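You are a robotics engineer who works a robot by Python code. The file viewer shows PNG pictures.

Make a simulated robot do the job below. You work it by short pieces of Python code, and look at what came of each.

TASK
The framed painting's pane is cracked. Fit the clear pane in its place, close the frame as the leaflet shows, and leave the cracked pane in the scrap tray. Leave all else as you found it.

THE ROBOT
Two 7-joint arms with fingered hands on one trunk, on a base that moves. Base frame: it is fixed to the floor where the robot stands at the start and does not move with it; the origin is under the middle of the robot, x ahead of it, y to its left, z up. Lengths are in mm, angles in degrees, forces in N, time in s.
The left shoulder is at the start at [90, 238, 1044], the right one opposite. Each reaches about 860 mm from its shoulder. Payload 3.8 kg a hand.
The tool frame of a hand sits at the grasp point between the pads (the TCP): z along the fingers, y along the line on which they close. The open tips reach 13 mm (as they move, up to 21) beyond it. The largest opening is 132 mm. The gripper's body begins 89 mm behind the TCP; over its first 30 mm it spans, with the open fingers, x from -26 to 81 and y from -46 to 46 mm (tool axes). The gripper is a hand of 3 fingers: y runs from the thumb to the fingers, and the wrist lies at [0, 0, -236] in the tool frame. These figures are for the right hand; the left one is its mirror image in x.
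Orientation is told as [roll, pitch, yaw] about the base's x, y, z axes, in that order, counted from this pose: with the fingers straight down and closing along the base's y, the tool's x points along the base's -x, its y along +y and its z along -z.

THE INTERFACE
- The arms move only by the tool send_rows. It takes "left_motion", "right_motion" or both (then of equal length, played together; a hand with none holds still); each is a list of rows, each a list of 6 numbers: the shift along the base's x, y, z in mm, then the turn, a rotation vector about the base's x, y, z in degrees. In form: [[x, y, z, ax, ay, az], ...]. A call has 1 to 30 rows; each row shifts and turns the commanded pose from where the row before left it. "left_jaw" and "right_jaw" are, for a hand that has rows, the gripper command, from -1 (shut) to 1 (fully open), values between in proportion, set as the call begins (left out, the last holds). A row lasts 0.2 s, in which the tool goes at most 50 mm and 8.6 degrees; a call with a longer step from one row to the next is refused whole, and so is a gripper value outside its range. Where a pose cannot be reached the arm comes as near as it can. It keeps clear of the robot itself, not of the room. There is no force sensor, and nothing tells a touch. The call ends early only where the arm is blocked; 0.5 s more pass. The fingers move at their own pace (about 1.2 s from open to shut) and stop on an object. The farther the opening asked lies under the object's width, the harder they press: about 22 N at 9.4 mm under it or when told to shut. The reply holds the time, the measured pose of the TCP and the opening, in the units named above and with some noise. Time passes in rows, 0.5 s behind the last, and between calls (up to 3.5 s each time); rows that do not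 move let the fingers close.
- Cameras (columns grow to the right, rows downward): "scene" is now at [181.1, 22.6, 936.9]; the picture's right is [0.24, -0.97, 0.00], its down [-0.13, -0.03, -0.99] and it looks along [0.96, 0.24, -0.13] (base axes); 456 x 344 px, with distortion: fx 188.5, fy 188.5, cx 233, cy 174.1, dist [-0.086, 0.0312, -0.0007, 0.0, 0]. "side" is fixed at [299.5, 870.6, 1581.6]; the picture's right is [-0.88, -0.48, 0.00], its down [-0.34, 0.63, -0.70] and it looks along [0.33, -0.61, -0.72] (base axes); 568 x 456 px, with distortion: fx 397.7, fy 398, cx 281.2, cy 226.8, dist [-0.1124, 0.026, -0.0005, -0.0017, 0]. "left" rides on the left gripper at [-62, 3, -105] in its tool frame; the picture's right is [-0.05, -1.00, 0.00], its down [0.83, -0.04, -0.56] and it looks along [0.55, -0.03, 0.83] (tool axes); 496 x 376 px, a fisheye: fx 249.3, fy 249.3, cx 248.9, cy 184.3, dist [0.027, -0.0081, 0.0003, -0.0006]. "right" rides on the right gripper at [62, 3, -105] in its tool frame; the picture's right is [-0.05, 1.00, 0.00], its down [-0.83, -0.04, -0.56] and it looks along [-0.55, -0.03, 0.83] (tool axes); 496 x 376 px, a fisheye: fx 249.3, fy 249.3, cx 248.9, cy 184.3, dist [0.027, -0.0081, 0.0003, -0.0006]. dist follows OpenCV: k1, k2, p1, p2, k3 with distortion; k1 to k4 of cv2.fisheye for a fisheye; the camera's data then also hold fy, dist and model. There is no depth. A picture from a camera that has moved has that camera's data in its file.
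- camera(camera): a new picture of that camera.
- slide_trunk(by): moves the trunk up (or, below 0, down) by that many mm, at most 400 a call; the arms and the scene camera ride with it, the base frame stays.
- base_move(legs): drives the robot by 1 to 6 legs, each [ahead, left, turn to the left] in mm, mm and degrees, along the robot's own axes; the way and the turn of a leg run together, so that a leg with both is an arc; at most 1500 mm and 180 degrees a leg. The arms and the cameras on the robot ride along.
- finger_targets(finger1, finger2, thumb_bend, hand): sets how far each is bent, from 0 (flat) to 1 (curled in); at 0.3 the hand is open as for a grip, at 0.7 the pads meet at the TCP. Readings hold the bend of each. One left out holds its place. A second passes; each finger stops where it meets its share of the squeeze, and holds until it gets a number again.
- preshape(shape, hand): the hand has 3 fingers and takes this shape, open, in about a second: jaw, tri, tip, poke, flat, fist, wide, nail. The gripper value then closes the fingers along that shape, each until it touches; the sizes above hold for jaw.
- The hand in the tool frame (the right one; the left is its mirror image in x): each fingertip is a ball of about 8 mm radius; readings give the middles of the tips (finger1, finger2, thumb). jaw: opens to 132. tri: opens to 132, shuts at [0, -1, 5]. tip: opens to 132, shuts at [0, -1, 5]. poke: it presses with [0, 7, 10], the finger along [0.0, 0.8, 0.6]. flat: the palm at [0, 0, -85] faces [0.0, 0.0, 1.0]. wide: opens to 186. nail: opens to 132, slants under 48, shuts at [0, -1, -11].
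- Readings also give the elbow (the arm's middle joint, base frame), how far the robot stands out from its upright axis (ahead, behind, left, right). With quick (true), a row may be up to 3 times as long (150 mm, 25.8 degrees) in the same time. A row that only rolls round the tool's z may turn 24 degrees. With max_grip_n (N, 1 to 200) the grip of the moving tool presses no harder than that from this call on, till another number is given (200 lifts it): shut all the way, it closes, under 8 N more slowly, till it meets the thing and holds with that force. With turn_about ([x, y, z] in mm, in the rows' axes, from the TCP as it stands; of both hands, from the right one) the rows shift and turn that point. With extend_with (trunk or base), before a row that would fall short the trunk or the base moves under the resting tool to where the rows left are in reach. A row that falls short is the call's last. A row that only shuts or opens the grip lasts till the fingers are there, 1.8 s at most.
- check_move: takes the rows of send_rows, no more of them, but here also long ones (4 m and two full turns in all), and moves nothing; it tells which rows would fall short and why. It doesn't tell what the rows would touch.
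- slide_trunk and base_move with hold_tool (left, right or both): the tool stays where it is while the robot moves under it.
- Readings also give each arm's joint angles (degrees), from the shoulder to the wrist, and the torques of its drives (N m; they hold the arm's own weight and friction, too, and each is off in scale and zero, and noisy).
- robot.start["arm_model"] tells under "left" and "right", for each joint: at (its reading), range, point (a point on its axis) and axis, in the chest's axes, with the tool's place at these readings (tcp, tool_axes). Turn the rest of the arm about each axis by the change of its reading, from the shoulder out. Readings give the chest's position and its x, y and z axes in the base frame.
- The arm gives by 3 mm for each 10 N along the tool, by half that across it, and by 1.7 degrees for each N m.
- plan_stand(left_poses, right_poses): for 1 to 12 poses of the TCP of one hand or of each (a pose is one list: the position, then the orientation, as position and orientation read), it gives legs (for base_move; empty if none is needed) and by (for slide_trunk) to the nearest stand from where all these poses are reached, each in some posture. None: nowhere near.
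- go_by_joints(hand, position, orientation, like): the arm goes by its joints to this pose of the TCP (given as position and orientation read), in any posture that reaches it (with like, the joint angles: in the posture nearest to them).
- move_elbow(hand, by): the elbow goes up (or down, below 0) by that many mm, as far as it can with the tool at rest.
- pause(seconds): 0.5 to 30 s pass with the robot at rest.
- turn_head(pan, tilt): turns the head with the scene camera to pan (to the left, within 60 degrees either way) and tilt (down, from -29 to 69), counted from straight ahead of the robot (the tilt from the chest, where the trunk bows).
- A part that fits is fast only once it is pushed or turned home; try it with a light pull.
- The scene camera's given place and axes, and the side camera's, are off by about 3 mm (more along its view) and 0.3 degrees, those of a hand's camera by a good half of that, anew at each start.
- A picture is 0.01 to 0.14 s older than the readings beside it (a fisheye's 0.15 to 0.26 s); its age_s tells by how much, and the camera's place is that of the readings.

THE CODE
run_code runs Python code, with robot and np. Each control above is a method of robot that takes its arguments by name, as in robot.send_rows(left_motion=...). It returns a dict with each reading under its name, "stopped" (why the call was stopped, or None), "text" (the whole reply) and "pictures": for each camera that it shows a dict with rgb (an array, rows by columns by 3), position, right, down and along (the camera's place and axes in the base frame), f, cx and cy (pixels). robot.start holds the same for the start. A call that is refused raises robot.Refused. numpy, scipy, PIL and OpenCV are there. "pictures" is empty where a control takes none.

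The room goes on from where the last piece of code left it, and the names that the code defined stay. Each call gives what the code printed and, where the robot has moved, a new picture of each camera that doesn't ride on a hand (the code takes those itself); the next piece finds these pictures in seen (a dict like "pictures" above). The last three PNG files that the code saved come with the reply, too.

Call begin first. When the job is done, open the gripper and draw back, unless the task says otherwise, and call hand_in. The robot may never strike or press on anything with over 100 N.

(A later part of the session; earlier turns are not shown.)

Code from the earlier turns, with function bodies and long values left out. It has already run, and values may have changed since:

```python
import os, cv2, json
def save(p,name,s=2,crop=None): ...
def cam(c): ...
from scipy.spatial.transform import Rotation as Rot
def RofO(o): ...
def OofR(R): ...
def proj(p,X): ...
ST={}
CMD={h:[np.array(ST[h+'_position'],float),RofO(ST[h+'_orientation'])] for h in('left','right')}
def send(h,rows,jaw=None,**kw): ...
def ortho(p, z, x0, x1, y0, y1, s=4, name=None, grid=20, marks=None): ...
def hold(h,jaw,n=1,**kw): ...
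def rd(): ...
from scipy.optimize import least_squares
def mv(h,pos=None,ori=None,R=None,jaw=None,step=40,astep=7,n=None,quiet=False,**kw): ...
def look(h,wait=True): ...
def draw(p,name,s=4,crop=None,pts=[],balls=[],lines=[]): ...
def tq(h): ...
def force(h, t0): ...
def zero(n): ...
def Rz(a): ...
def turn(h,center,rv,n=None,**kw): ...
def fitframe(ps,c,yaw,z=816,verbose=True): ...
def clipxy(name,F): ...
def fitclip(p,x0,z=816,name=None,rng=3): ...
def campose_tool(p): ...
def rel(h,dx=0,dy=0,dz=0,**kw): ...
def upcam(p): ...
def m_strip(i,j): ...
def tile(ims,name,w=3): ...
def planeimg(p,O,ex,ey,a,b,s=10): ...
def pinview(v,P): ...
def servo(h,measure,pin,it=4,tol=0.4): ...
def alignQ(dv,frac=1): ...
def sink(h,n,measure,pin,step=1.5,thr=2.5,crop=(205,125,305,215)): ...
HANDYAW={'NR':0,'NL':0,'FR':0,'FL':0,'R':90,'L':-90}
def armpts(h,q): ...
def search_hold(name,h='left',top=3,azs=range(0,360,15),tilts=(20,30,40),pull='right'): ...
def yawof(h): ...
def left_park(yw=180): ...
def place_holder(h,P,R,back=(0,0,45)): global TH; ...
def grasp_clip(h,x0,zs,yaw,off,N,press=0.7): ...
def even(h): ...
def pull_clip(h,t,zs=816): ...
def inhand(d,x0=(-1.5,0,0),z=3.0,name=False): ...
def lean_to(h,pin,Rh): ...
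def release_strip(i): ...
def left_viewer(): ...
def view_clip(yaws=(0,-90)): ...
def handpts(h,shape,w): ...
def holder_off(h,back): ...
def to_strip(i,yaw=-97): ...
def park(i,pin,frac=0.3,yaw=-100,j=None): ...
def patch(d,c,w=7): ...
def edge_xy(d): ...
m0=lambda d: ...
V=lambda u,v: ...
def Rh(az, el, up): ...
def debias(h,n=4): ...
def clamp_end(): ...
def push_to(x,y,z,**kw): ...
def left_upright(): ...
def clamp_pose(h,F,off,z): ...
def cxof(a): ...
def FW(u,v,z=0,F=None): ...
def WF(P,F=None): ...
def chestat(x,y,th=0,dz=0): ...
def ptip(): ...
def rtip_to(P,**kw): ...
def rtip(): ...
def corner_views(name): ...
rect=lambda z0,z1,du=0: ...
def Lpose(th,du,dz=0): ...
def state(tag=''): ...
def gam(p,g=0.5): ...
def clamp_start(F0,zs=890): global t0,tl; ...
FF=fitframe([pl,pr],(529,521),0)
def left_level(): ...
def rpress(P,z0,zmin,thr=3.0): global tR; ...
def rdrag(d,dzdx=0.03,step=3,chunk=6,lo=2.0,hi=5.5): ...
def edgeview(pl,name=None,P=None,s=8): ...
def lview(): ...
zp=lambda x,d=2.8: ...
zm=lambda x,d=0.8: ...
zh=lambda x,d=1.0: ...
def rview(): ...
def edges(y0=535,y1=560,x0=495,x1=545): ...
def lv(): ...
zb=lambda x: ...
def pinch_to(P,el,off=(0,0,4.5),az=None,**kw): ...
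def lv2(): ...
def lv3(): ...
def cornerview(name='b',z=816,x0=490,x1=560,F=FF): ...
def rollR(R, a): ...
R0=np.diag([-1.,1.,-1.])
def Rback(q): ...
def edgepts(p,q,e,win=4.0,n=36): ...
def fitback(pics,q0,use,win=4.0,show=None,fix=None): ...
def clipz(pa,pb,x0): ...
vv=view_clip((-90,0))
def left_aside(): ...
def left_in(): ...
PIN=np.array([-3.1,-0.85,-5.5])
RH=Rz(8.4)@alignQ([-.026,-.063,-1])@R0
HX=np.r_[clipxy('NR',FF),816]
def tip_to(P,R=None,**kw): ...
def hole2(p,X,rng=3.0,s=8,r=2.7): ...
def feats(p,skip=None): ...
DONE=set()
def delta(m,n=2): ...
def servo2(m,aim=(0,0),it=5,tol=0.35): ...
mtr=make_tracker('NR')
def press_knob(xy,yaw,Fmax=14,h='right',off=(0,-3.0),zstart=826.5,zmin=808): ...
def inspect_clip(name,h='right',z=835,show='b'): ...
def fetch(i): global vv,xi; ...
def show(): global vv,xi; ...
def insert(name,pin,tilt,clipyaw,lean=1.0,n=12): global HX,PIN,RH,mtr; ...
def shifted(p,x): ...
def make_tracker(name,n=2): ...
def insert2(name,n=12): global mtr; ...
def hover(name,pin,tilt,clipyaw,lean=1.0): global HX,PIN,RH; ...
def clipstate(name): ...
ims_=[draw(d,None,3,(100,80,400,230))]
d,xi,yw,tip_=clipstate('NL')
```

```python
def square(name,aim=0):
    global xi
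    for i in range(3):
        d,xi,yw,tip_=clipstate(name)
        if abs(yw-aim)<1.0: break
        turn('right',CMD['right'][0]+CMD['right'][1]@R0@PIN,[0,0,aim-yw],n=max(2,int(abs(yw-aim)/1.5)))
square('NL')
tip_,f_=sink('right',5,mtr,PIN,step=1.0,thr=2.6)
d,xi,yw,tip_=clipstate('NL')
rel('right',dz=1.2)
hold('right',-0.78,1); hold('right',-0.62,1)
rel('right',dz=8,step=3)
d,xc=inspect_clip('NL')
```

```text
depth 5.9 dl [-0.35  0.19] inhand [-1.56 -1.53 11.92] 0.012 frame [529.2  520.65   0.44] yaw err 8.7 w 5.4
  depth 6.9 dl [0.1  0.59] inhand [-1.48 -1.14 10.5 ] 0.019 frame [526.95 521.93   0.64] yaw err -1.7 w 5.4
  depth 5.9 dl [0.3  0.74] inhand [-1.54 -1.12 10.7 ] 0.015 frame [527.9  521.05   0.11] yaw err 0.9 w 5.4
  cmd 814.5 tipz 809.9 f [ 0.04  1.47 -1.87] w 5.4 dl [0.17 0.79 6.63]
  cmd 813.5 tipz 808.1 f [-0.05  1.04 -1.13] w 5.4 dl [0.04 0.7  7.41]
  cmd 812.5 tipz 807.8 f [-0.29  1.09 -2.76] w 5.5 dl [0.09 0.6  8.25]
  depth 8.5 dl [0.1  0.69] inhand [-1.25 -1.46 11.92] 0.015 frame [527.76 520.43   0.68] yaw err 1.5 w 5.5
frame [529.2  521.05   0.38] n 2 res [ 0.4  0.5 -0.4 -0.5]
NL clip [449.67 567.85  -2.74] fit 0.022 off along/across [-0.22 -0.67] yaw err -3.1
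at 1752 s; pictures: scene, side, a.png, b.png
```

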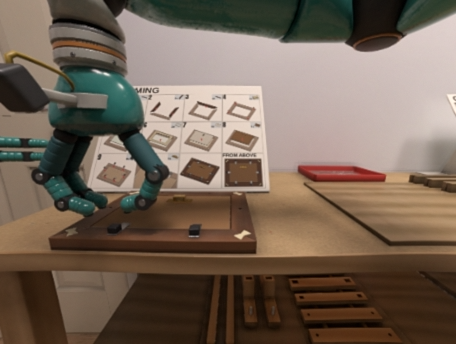

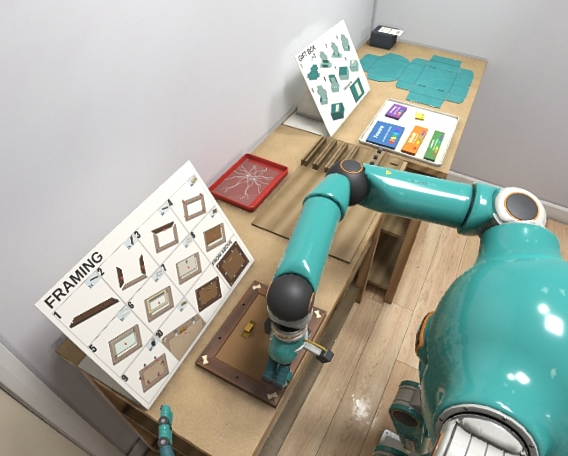

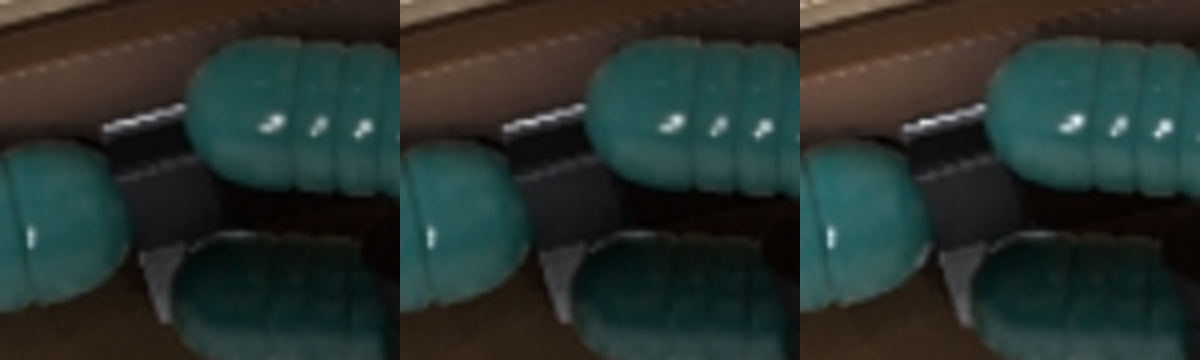

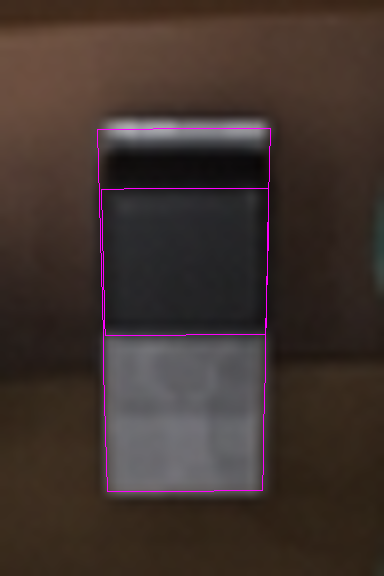

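```python
def press_knob(xy,yaw,Fmax=12,h='right',off=(0,-3.0),zstart=823.5,zmin=809):
    R=RofO([0,0,yaw]);o=Rz(yaw)@np.array([off[0],off[1],0])
    mv(h,[xy[0]-o[0],xy[1]-o[1],832],R=R,quiet=True,step=8)
    send(h,zero(1),-1,max_grip_n=200);hold(h,-1,2)
    P=np.mean([campose_tool(look(h))[0] for i in range(2)],0);rel(h,*(np.array(xy[:2])-o[:2]-P[:2]))
    mv(h,np.r_[CMD[h][0][:2],zstart],quiet=True,step=3)
    t=tq(h);out=[]
    while CMD[h][0][2]>zmin:
        rel(h,dz=-1.3);f=force(h,t);out.append('%.1f:%.1f'%(ST[h+'_position'][2],-f[2]))
        if f[2]<-Fmax: break
    print('  press z:F',' '.join(out),f)
    rd();mv(h,np.r_[CMD[h][0][:2],834],quiet=True,step=3)
press_knob(xc[:2],0)
d,xc=inspect_clip('NL'); save(d,'a',3)
```

```text
press z:F 823.5:-0.5 820.5:0.7 820.0:3.0 821.6:4.0 821.5:7.2 820.5:7.8 820.2:9.6 820.1:13.5 [  2.42   0.26 -13.52]
frame [524.96 521.99   1.27] n 3 res [-1.7 -0.3  6.2 -1.9 -4.5  2.2]
NL clip [449.   567.32  -2.55] fit 0.024 off along/across [ 4.07 -1.  ] yaw err -3.8
at 1766 s; pictures: scene, side, b.png, a.png
```

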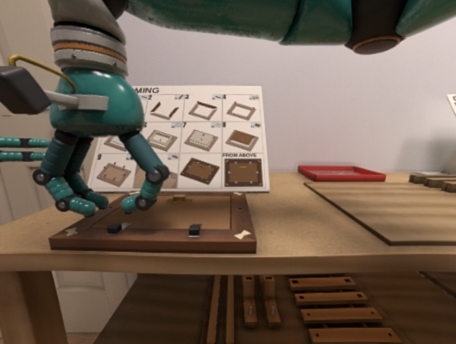

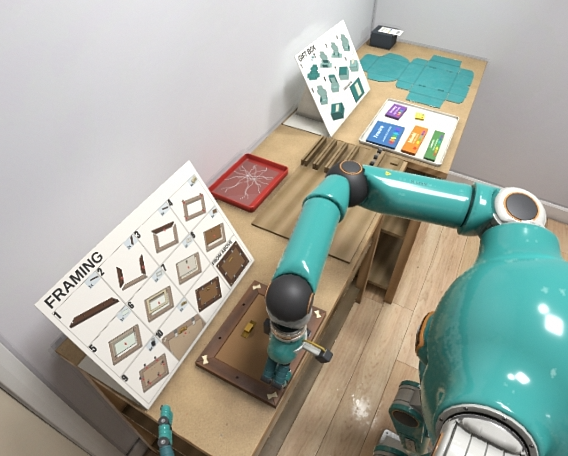

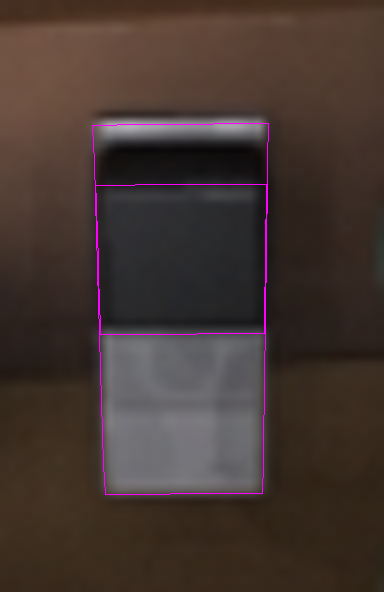

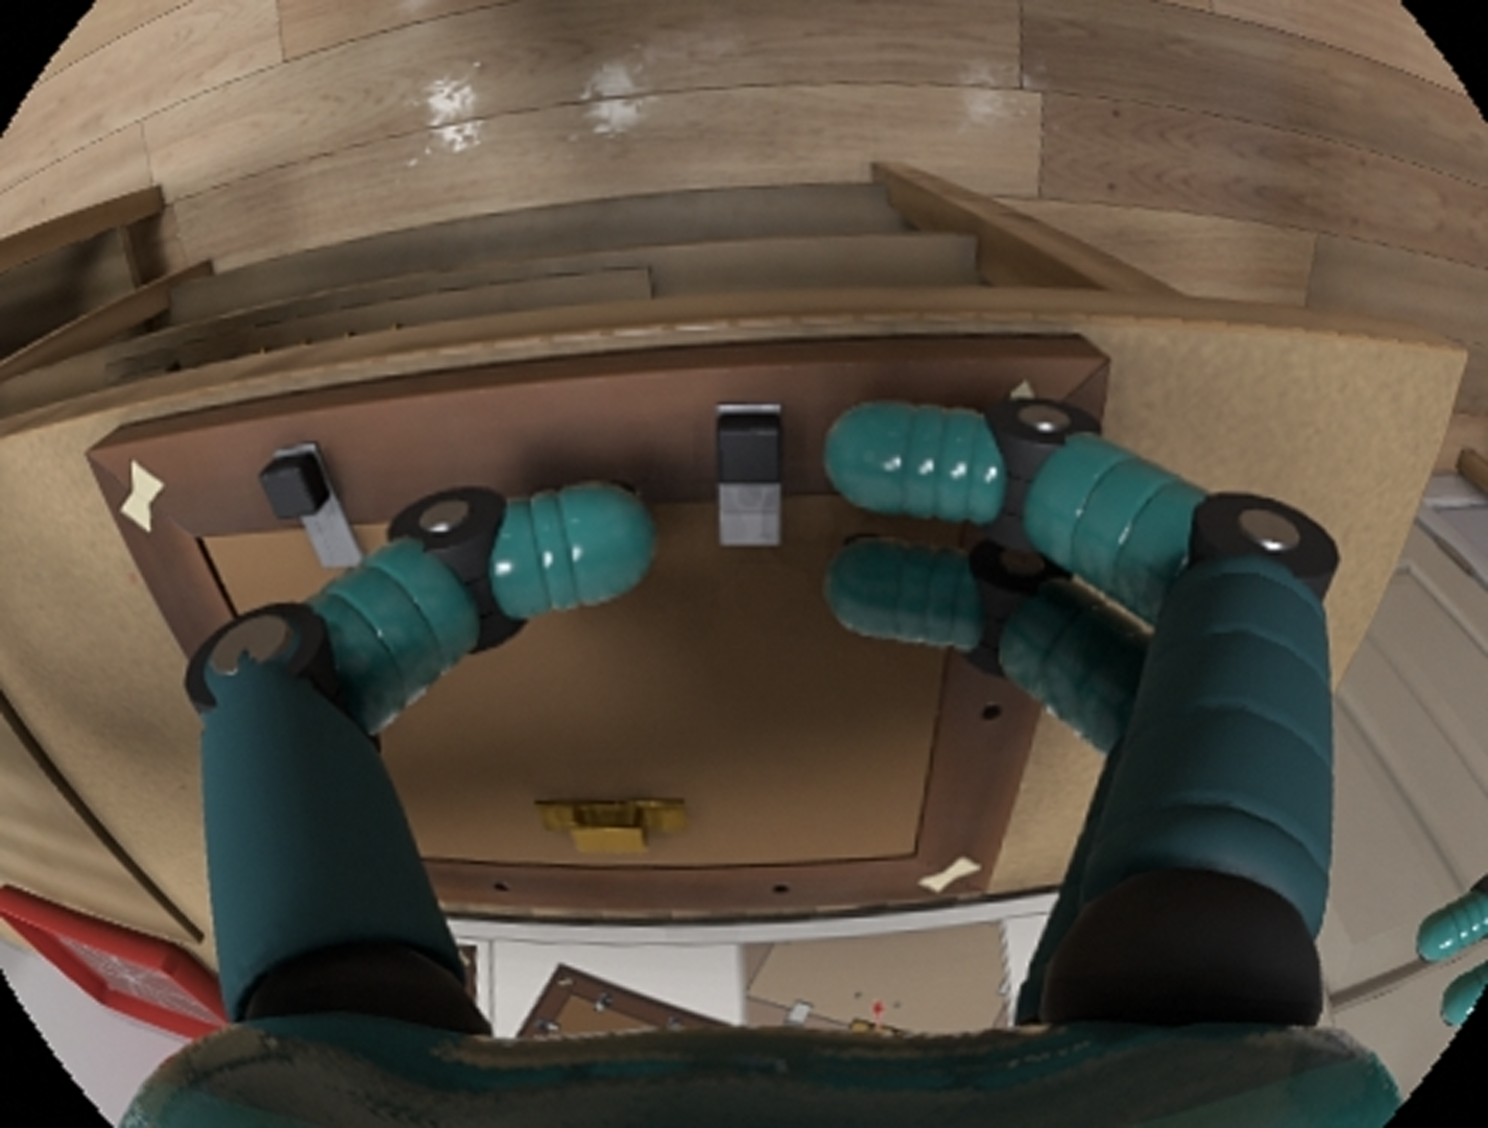

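```python
def pull_test(name,xc,scrop=None):
    xc,tg=grasp_clip('right',xc,816,xc[2],(1.5,0),6,press=0)
    d0=look('right');s0=cam('scene');z0=np.mean([campose_tool(d0)[0][2],campose_tool(look('right'))[0][2]]);zc=CMD['right'][0][2]
    for dz in(2,1.5,1,1,1):
        rel('right',dz=dz);f=force('right',tg);d=look('right');up=campose_tool(d)[0][2]-z0;print('  up %.1f'%up,f,ST['right_width'])
        if up>2.2: break
    s1=cam('scene')
    # how far the rail's outer top edge moved in the hand's own picture
    pf=[]
    for p in(d0,d):
        q=upcam(p);pf.append(ortho(q,3.0,-24,0,-22,4,20,grid=0))
    tile([draw(p,None,3,(100,80,400,230)) for p in(d0,d)],'a',2)
    u=proj(s0,np.r_[xc[:2],812])[0].astype(int);c=(max(0,u[0]-60),u[1]-22,max(0,u[0]-60)+130,u[1]+33)
    tile([cv2.resize(s['rgb'][c[1]:c[3],c[0]:c[2]],None,fx=10,fy=10,interpolation=cv2.INTER_CUBIC) for s in(s0,s1)],'b',1)
    tile(pf,'c',2)
    mv('right',np.r_[CMD['right'][0][:2],zc+1],step=1,quiet=True);print('  back',force('right',tg))
    hold('right',-0.78,1); hold('right',-0.62,1)
    rel('right',dz=8,step=3)
pull_test('NL',xc)
```

```text
clip [448.42 568.49  -2.29] fit 0.023 delta [2.23 1.1 ] z 821.6
  clip [448.2  567.85  -2.75] fit 0.026 delta [-0.44  0.28] z 820.7
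  z 815.5 read 815.9 f -0.7
  z 814.5 read 815.8 f 2.4
  z 813.5 read 814.8 f -0.1
  z 812.5 read 812.7 f -0.1
  z 811.5 read 812.6 f -3.2
grip 8.7 [[11.8, 11.5, -10.8], [-12.1, 11.7, -10.9], [0.7, -12.9, -13.5]]
  up 1.3 [ 0.19 -2.6   3.44] 7.5
  up 1.6 [-0.07 -1.82  3.54] 7.5
  up 2.0 [-0.04 -1.26  4.09] 7.5
  up 3.5 [ 0.29 -1.88  2.54] 7.4
  back [ 0.38 -0.12 -1.28]
at 1783 s; pictures: scene, side, a.png, b.png, c.png
```

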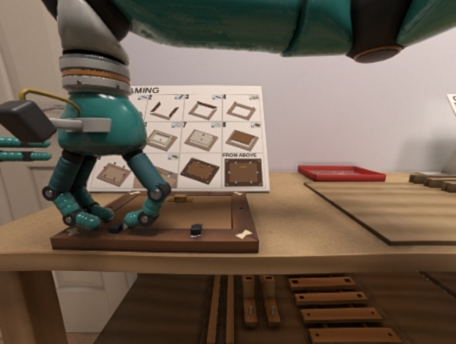

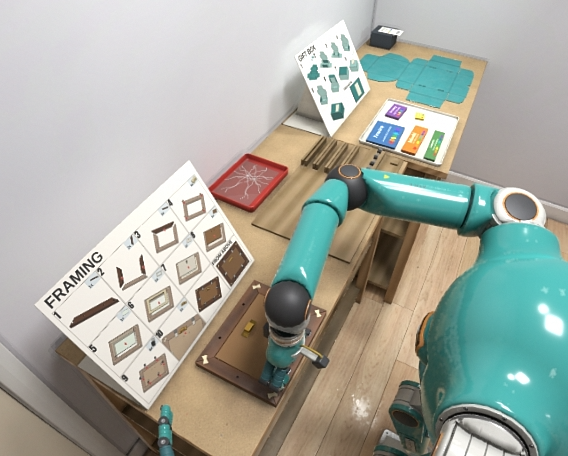

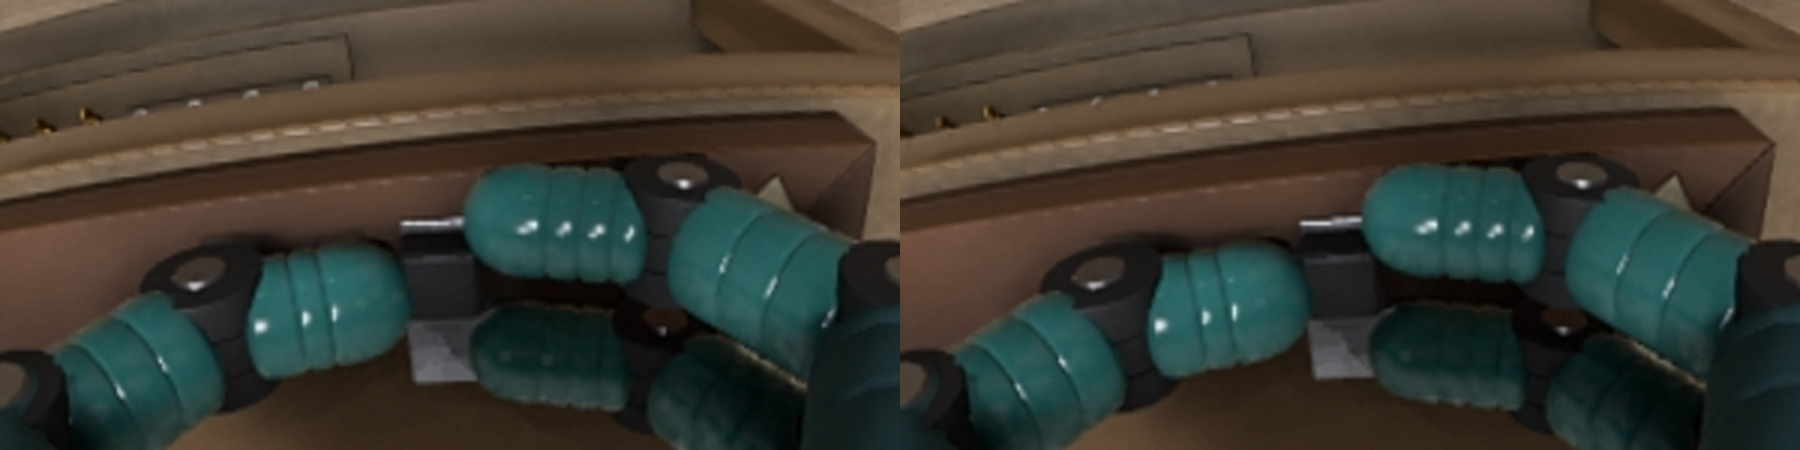

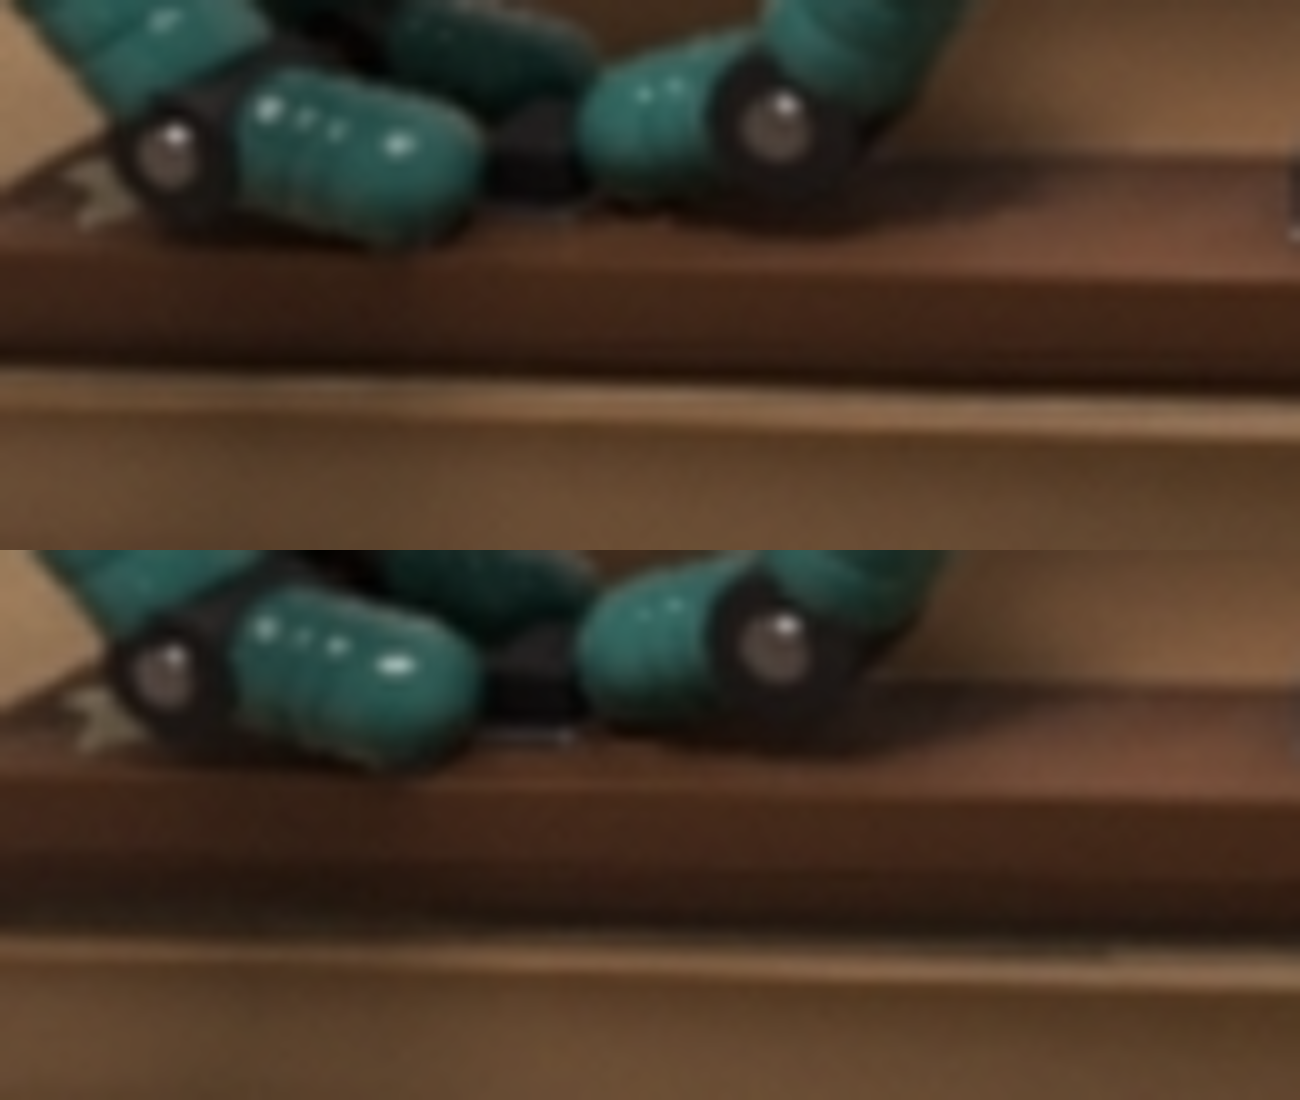

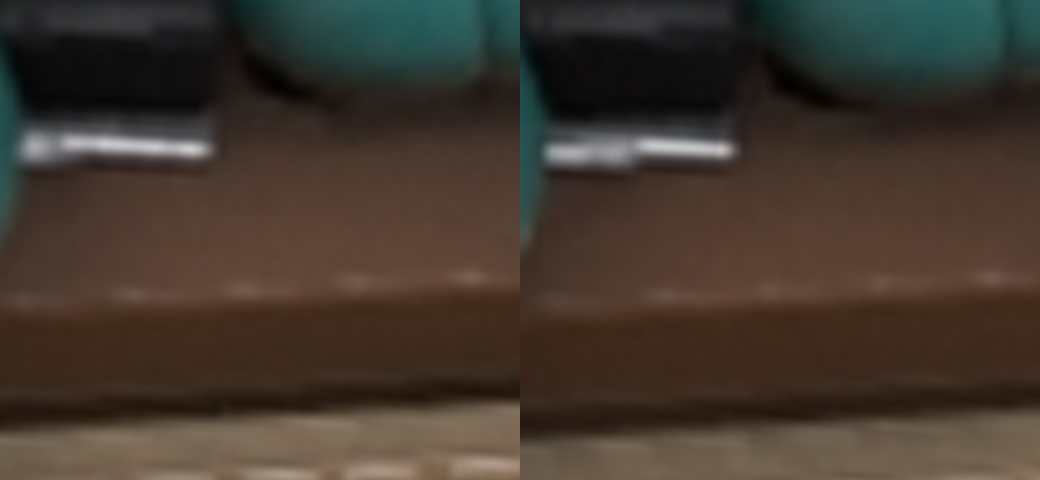

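```python
DONE.add('NL')
def refit():
    mv('right',np.r_[CMD['right'][0][:2],860],quiet=True,step=15)
    y=yawof('right')
    mv('right',[505,521,900],quiet=True,step=30)
    ds=[look('right') for i in range(2)];Fr=fitframe(ds,FF[:2],FF[2]);return Fr,ds[0]
Fr,d=refit(); save(d,'c',2)
fetch(2); show()
```

```text
frame [528.93 519.84   1.02] n 6 res [ 1.4  0.7 -0.7  0.1 -0.6 -1.1  1.4  0.9 -0.8  0.3 -0.6 -0.8]
yaw -2.5543243072142308 [124.6, 28.2, -71.7, 91.2, 96.8, -94.1, 3.4]
  clip [ 528.13 -120.83  -87.66] fit 0.033 delta [ 0.33 -0.83] z 823.4
  clip [ 527.81 -120.9   -87.32] fit 0.033 delta [ 0.4  -0.57] z 824.9
  clip [ 526.94 -120.86  -87.72] fit 0.030 delta [0.5  0.61] z 824.9
  clip [ 527.7  -120.96  -87.47] fit 0.041 delta [ 0.43 -0.16] z 824.0
  z 817.7 read 818.6 f -0.3
  z 816.7 read 817.0 f -0.3
  z 815.7 read 817.2 f -0.5
  z 814.7 read 817.0 f -0.9
  z 813.7 read 817.0 f -1.0
  z 812.7 read 817.0 f -2.5
grip 8.8 [[12.4, 10.5, -11.3], [-12.0, 11.5, -11.4], [-0.6, -14.4, -12.4]]
8.0 [[11.7, 11.3, -11.0], [-12.0, 11.5, -11.4], [-0.5, -13.9, -11.4]]
  in hand [-1.66 -1.39  0.74] fit 0.173
yaw -90 right of picture in tool-up [-0.03 -1.   -0.  ]
yaw 0 right of picture in tool-up [-1.    0.01 -0.  ]
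  in hand [-1.83 -0.54 15.15] fit 0.027
  in hand [-1.7  -0.06 15.5 ] fit 0.051
at 1820 s; pictures: scene, side, c.png, a.png, b.png
```

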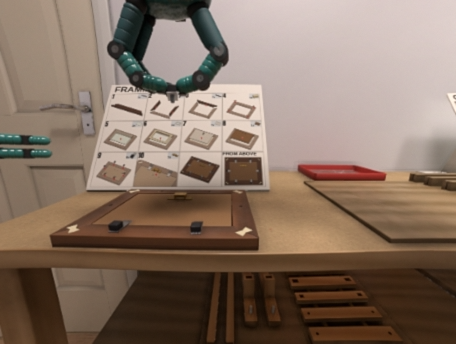

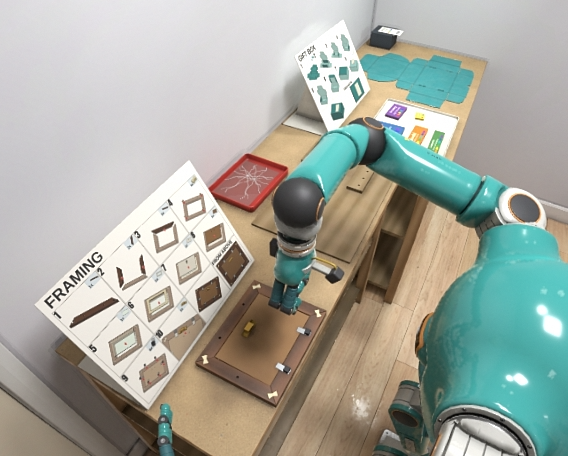

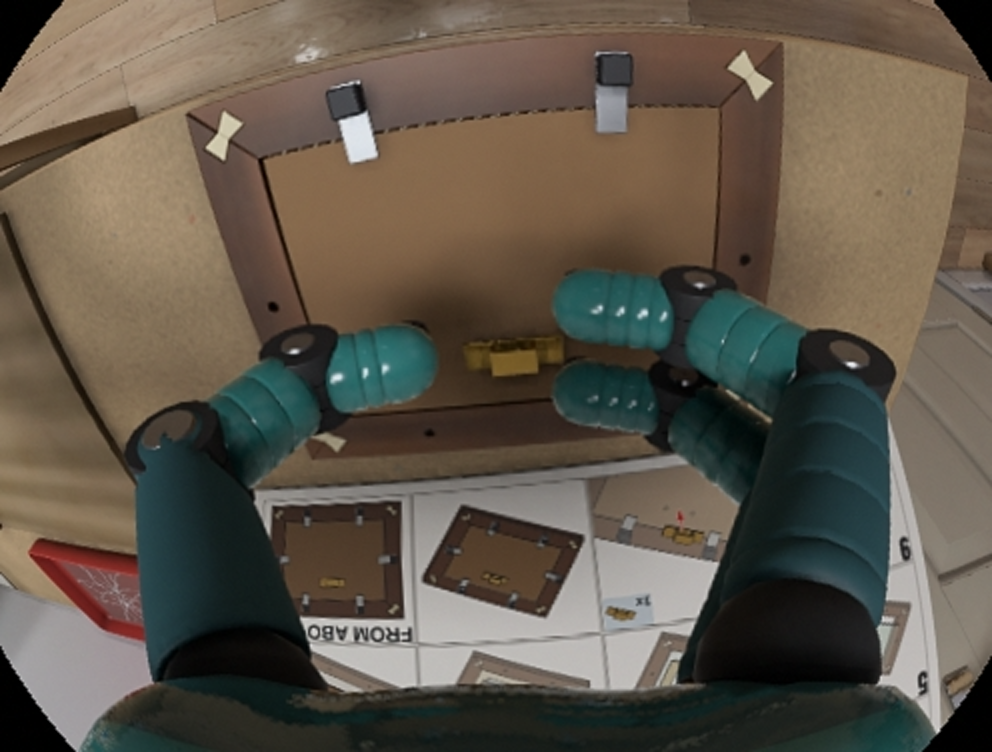

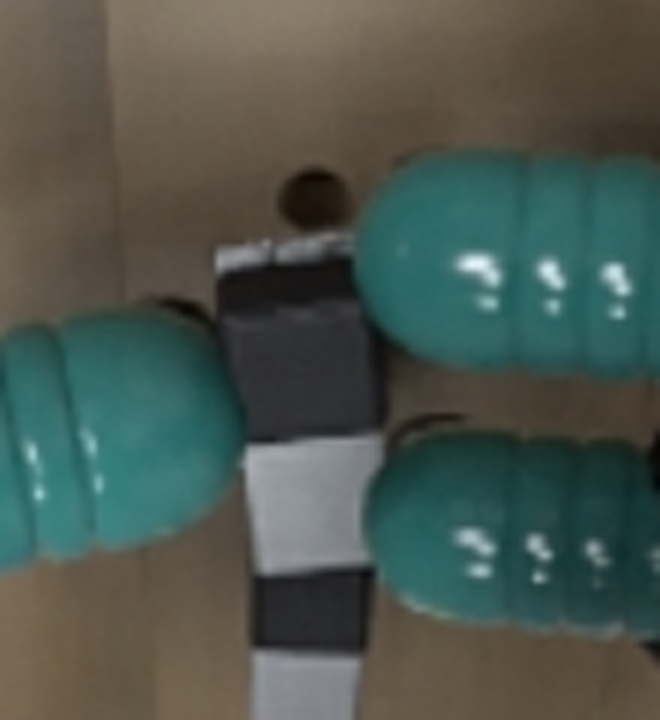

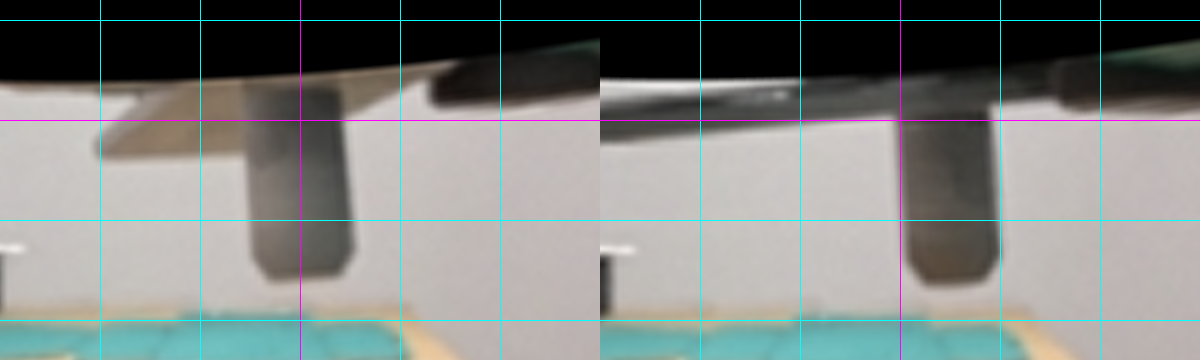

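```python
print(fitframe([vv[1][0],vv[0][0]],FF[:2],FF[2]))
FF[:]=[528.2,519.7,0.6]
mv('right',[490,430,950],[0,0,40],quiet=True,astep=8)
hover('R',[-2.6,-0.9,-6.3],(-.065,-.067),15.3)
d=look('right'); save(d,'b',2); print(fitframe([d],FF[:2],FF[2]),ST['right_joint angles'])
tip_=insert2('R',n=9)
d,xi,yw,tip_=clipstate('R')
```

```text
frame [527.95 519.41   1.04] n 4 res [-0.1 -0.1  0.  -0.  -0.1  0.1  0.1  0.1]
[527.95 519.41   1.04]
frame [528.4  521.3    0.74] n 2 res [ 1.2  1.7 -1.2 -1.7]
[528.4  521.3    0.74] [109.1, 44.4, -65.5, 102.3, 92.2, -92.7, -83.3]
  hole [529.6  415.64 816.  ] cc 0.97 ['FR', 'FL', 'L', 0, 2]
  hole [529.6  415.77 816.  ] cc 0.96 ['FR', 'FL', 'L', 0, 2]
  delta [0.49 0.17] tip z 837.4
  delta [1.08 1.18] tip z 821.0
  delta [ 0.23 -0.04] tip z 822.3
  delta [ 0.05 -0.96] tip z 817.5
  delta [0.11 0.07] tip z 817.7
landmarks 5
  cmd 821.8 tipz 815.7 f [ 0.52  0.79 -1.46] w 5.5 dl [ 0.01  0.08 -1.1 ]
  cmd 820.8 tipz 814.7 f [ 0.25  0.59 -0.87] w 5.5 dl [-0.02  0.01  0.42]
  cmd 819.8 tipz 814.6 f [ 0.11 -0.01 -0.2 ] w 5.5 dl [-0.08 -0.02  0.96]
  cmd 818.8 tipz 813.2 f [ 0.12  0.82 -1.09] w 5.5 dl [ 0.07 -0.01  1.12]
  cmd 817.8 tipz 812.0 f [ 0.31 -0.52  0.16] w 5.6 dl [-0.46  0.08  2.81]
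  cmd 816.8 tipz 812.3 f [ 0.34  0.71 -1.01] w 5.6 dl [-0.34  0.05  2.86]
  cmd 815.8 tipz 810.7 f [ 0.1   0.66 -1.15] w 5.6 dl [-0.29  0.1   4.62]
  cmd 814.8 tipz 808.4 f [-0.11  0.67 -0.75] w 5.6 dl [-0.19  0.09  5.32]
  cmd 813.8 tipz 808.3 f [-0.13  0.62 -0.76] w 5.6 dl [-0.27  0.21  6.26]
  in hand [-1.52 -0.03 17.24] fit 0.023
  depth 7.2 dl [-0.24  0.29] inhand [-1.57  0.09 16.5 ] 0.025 frame [528.9  520.25   0.69] yaw err 0.9 w 5.2
at 1839 s; pictures: scene, side, b.png, a.png
```

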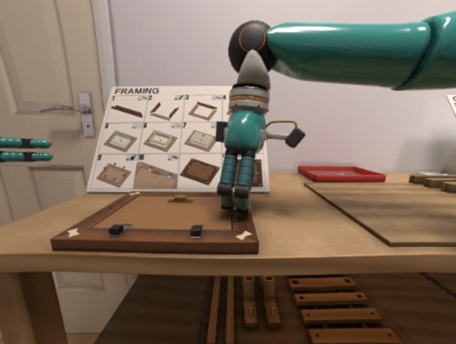

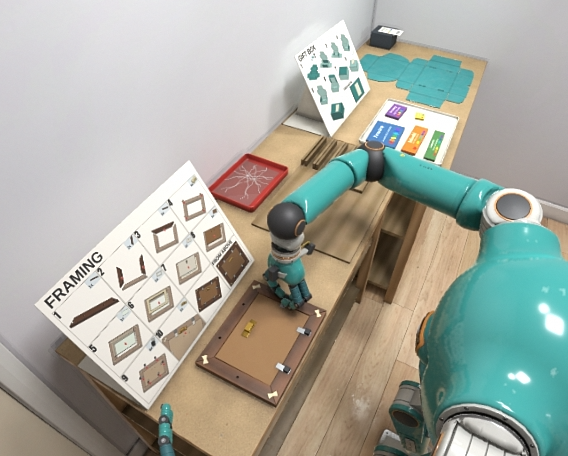

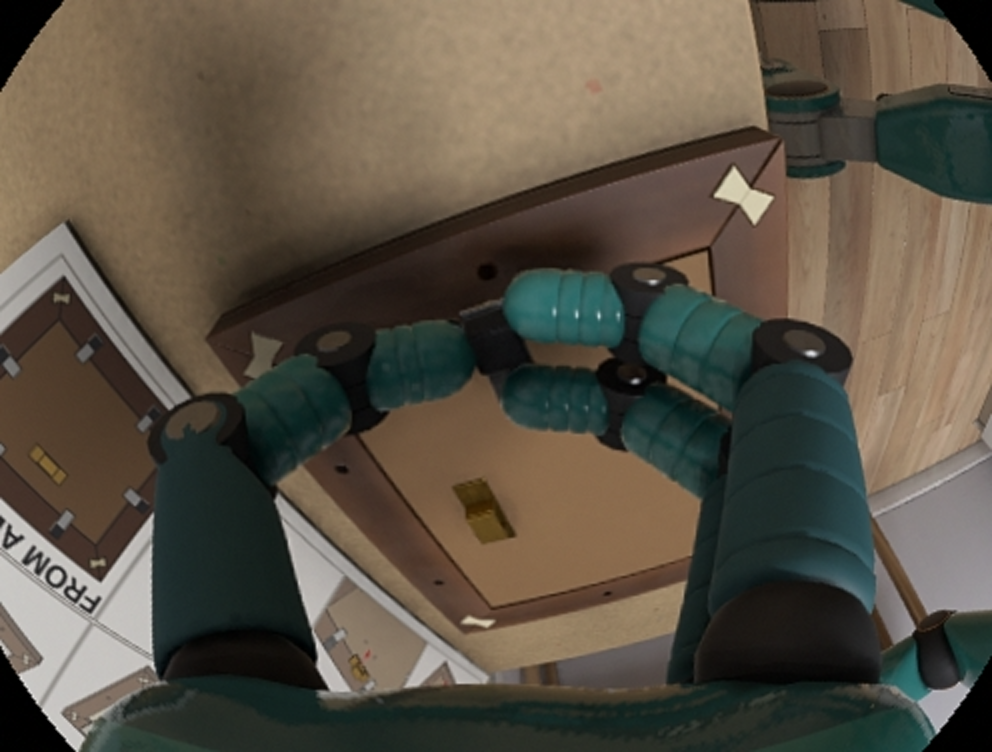

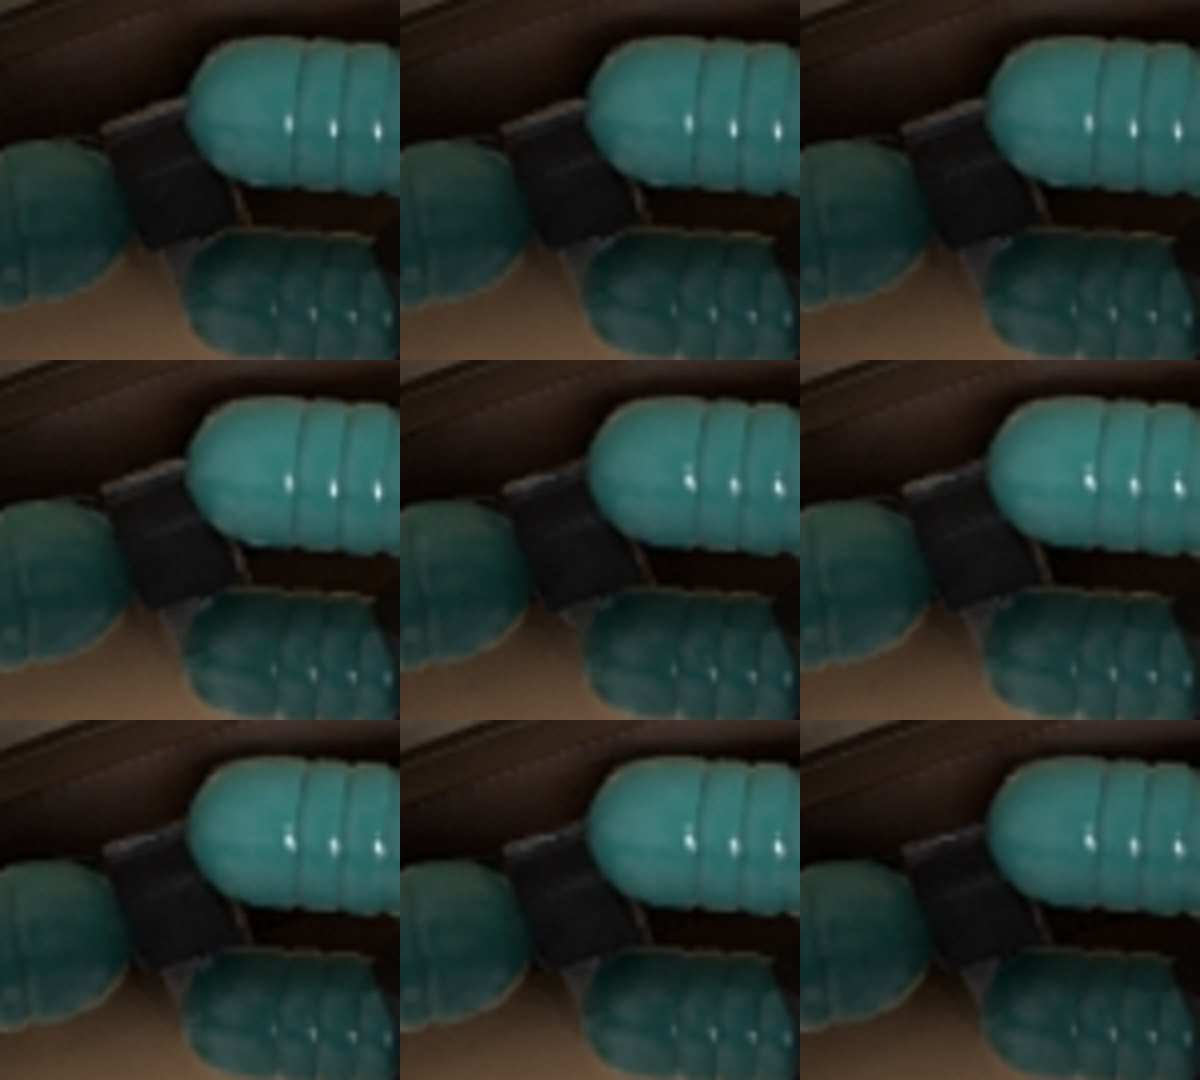

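```python
FF[:]=[528.2,519.6,0.9]
def finish(name,aim):
    global xi
    square(name,aim)
    sink('right',4,mtr,PIN,step=1.0,thr=2.4)
    d,xi,yw,tip_=clipstate(name)
    rel('right',dz=1.0)
    hold('right',-0.78,1); hold('right',-0.62,1)
    rel('right',dz=8,step=3)
    return inspect_clip(name,z=845)
d,xc=finish('R',3.0); save(d,'a',2)
```

```text
depth 7.2 dl [-0.18  0.25] inhand [-1.57  0.06 16.47] 0.025 frame [529.1  520.15   0.63] yaw err 0.8 w 5.1
  depth 7.1 dl [-0.24  0.7 ] inhand [-1.63 -0.04 16.72] 0.026 frame [529.2  519.75   0.72] yaw err 3.2 w 4.2
  cmd 812.8 tipz 807.7 f [ 0.26  0.62 -1.95] w 4.2 dl [-0.22  0.63  7.11]
  cmd 811.8 tipz 808.3 f [ 0.15  1.07 -4.91] w 4.3 dl [-0.3   0.7   7.45]
  depth 7.6 dl [-0.42  0.75] inhand [-1.54  0.24 13.84] 0.029 frame [528.55 520.6    0.65] yaw err 0.3 w 4.3
frame [529.2  520.03   0.75] n 4 res [ 0.9  0.9 -0.2  0.3 -0.7 -0.7  0.  -0.5]
R clip [530.6  415.57  92.11] fit 0.020 off along/across [-0.47 -0.04] yaw err 1.4
at 1848 s; pictures: scene, side, b.png, a.png
```

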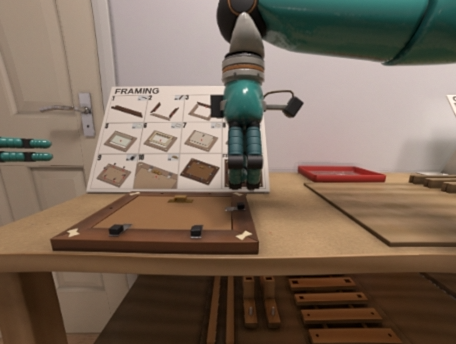

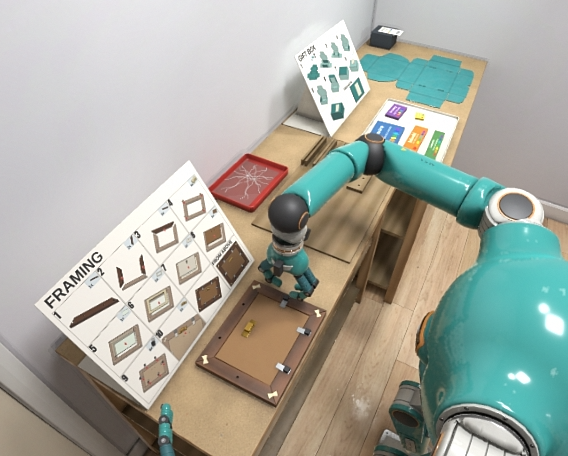

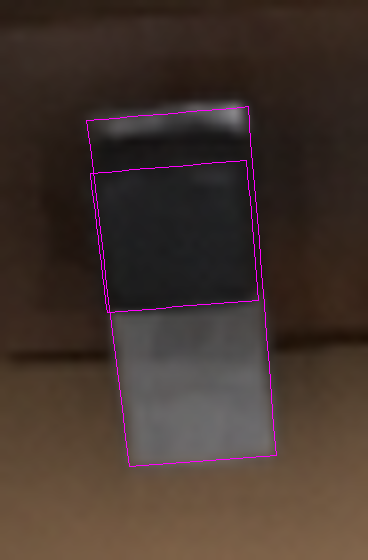

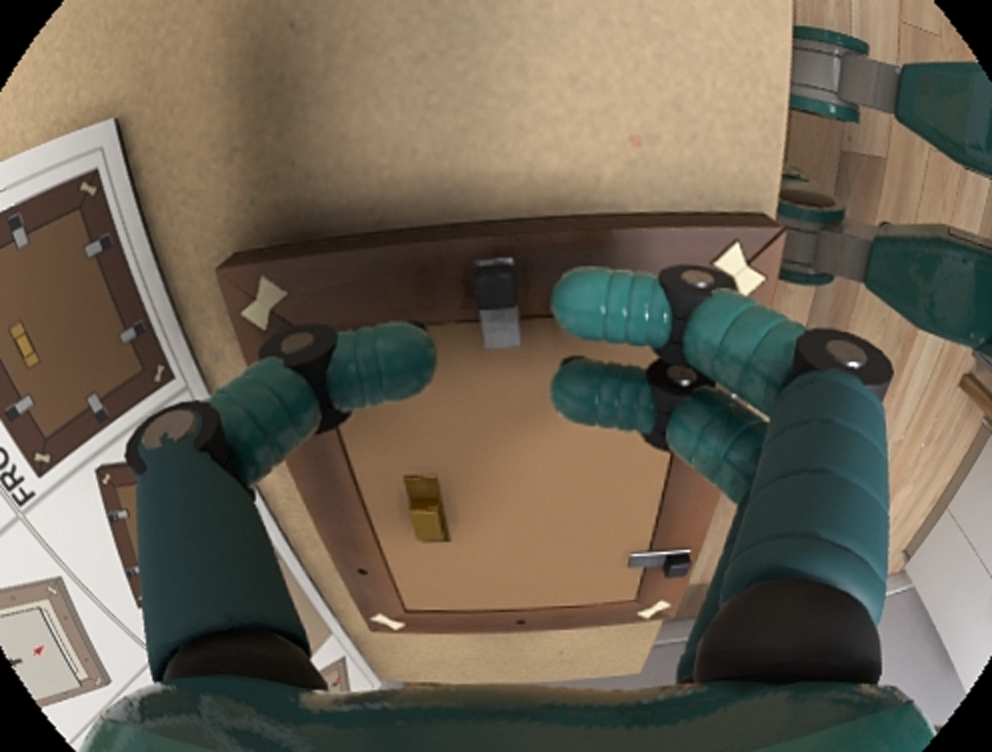

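```python
press_knob(xc[:2],90)
d,xc=inspect_clip('R',show=False)
pull_test('R',xc)
```

```text
press z:F 824.5:0.1 822.1:0.5 821.4:0.4 821.1:1.4 820.5:4.0 820.1:5.8 820.2:8.0 819.9:9.4 819.8:11.2 818.0:13.4 [ -4.31   0.36 -13.4 ]
frame [528.55 520.17   0.71] n 4 res [ 0.4  1.1 -0.2  0.2 -0.7 -0.5  0.5 -0.8]
R clip [529.46 416.01  92.51] fit 0.019 off along/across [-0.17  0.39] yaw err 1.8
  clip [529.3  415.01  92.16] fit 0.011 delta [0.59 1.86] z 821.6
  clip [529.45 415.62  92.46] fit 0.013 delta [-0.52 -0.03] z 821.8
  clip [529.49 415.61  92.4 ] fit 0.015 delta [-0.43 -0.04] z 821.7
  z 815.5 read 815.9 f 0.8
  z 814.5 read 815.6 f -0.6
  z 813.5 read 813.6 f -0.7
  z 812.5 read 812.5 f -0.5
  z 811.5 read 812.2 f -2.3
grip 8.3 [[12.5, 11.2, -10.9], [-11.6, 10.6, -10.8], [-0.3, -13.3, -10.9]]
  up -0.4 [ 1.41 -0.83  2.01] 6.7
  up 2.4 [ 0.46 -1.57  3.15] 6.5
  back [ 0.56 -0.03 -0.26]
at 1878 s; pictures: scene, side, a.png, b.png, c.png
```

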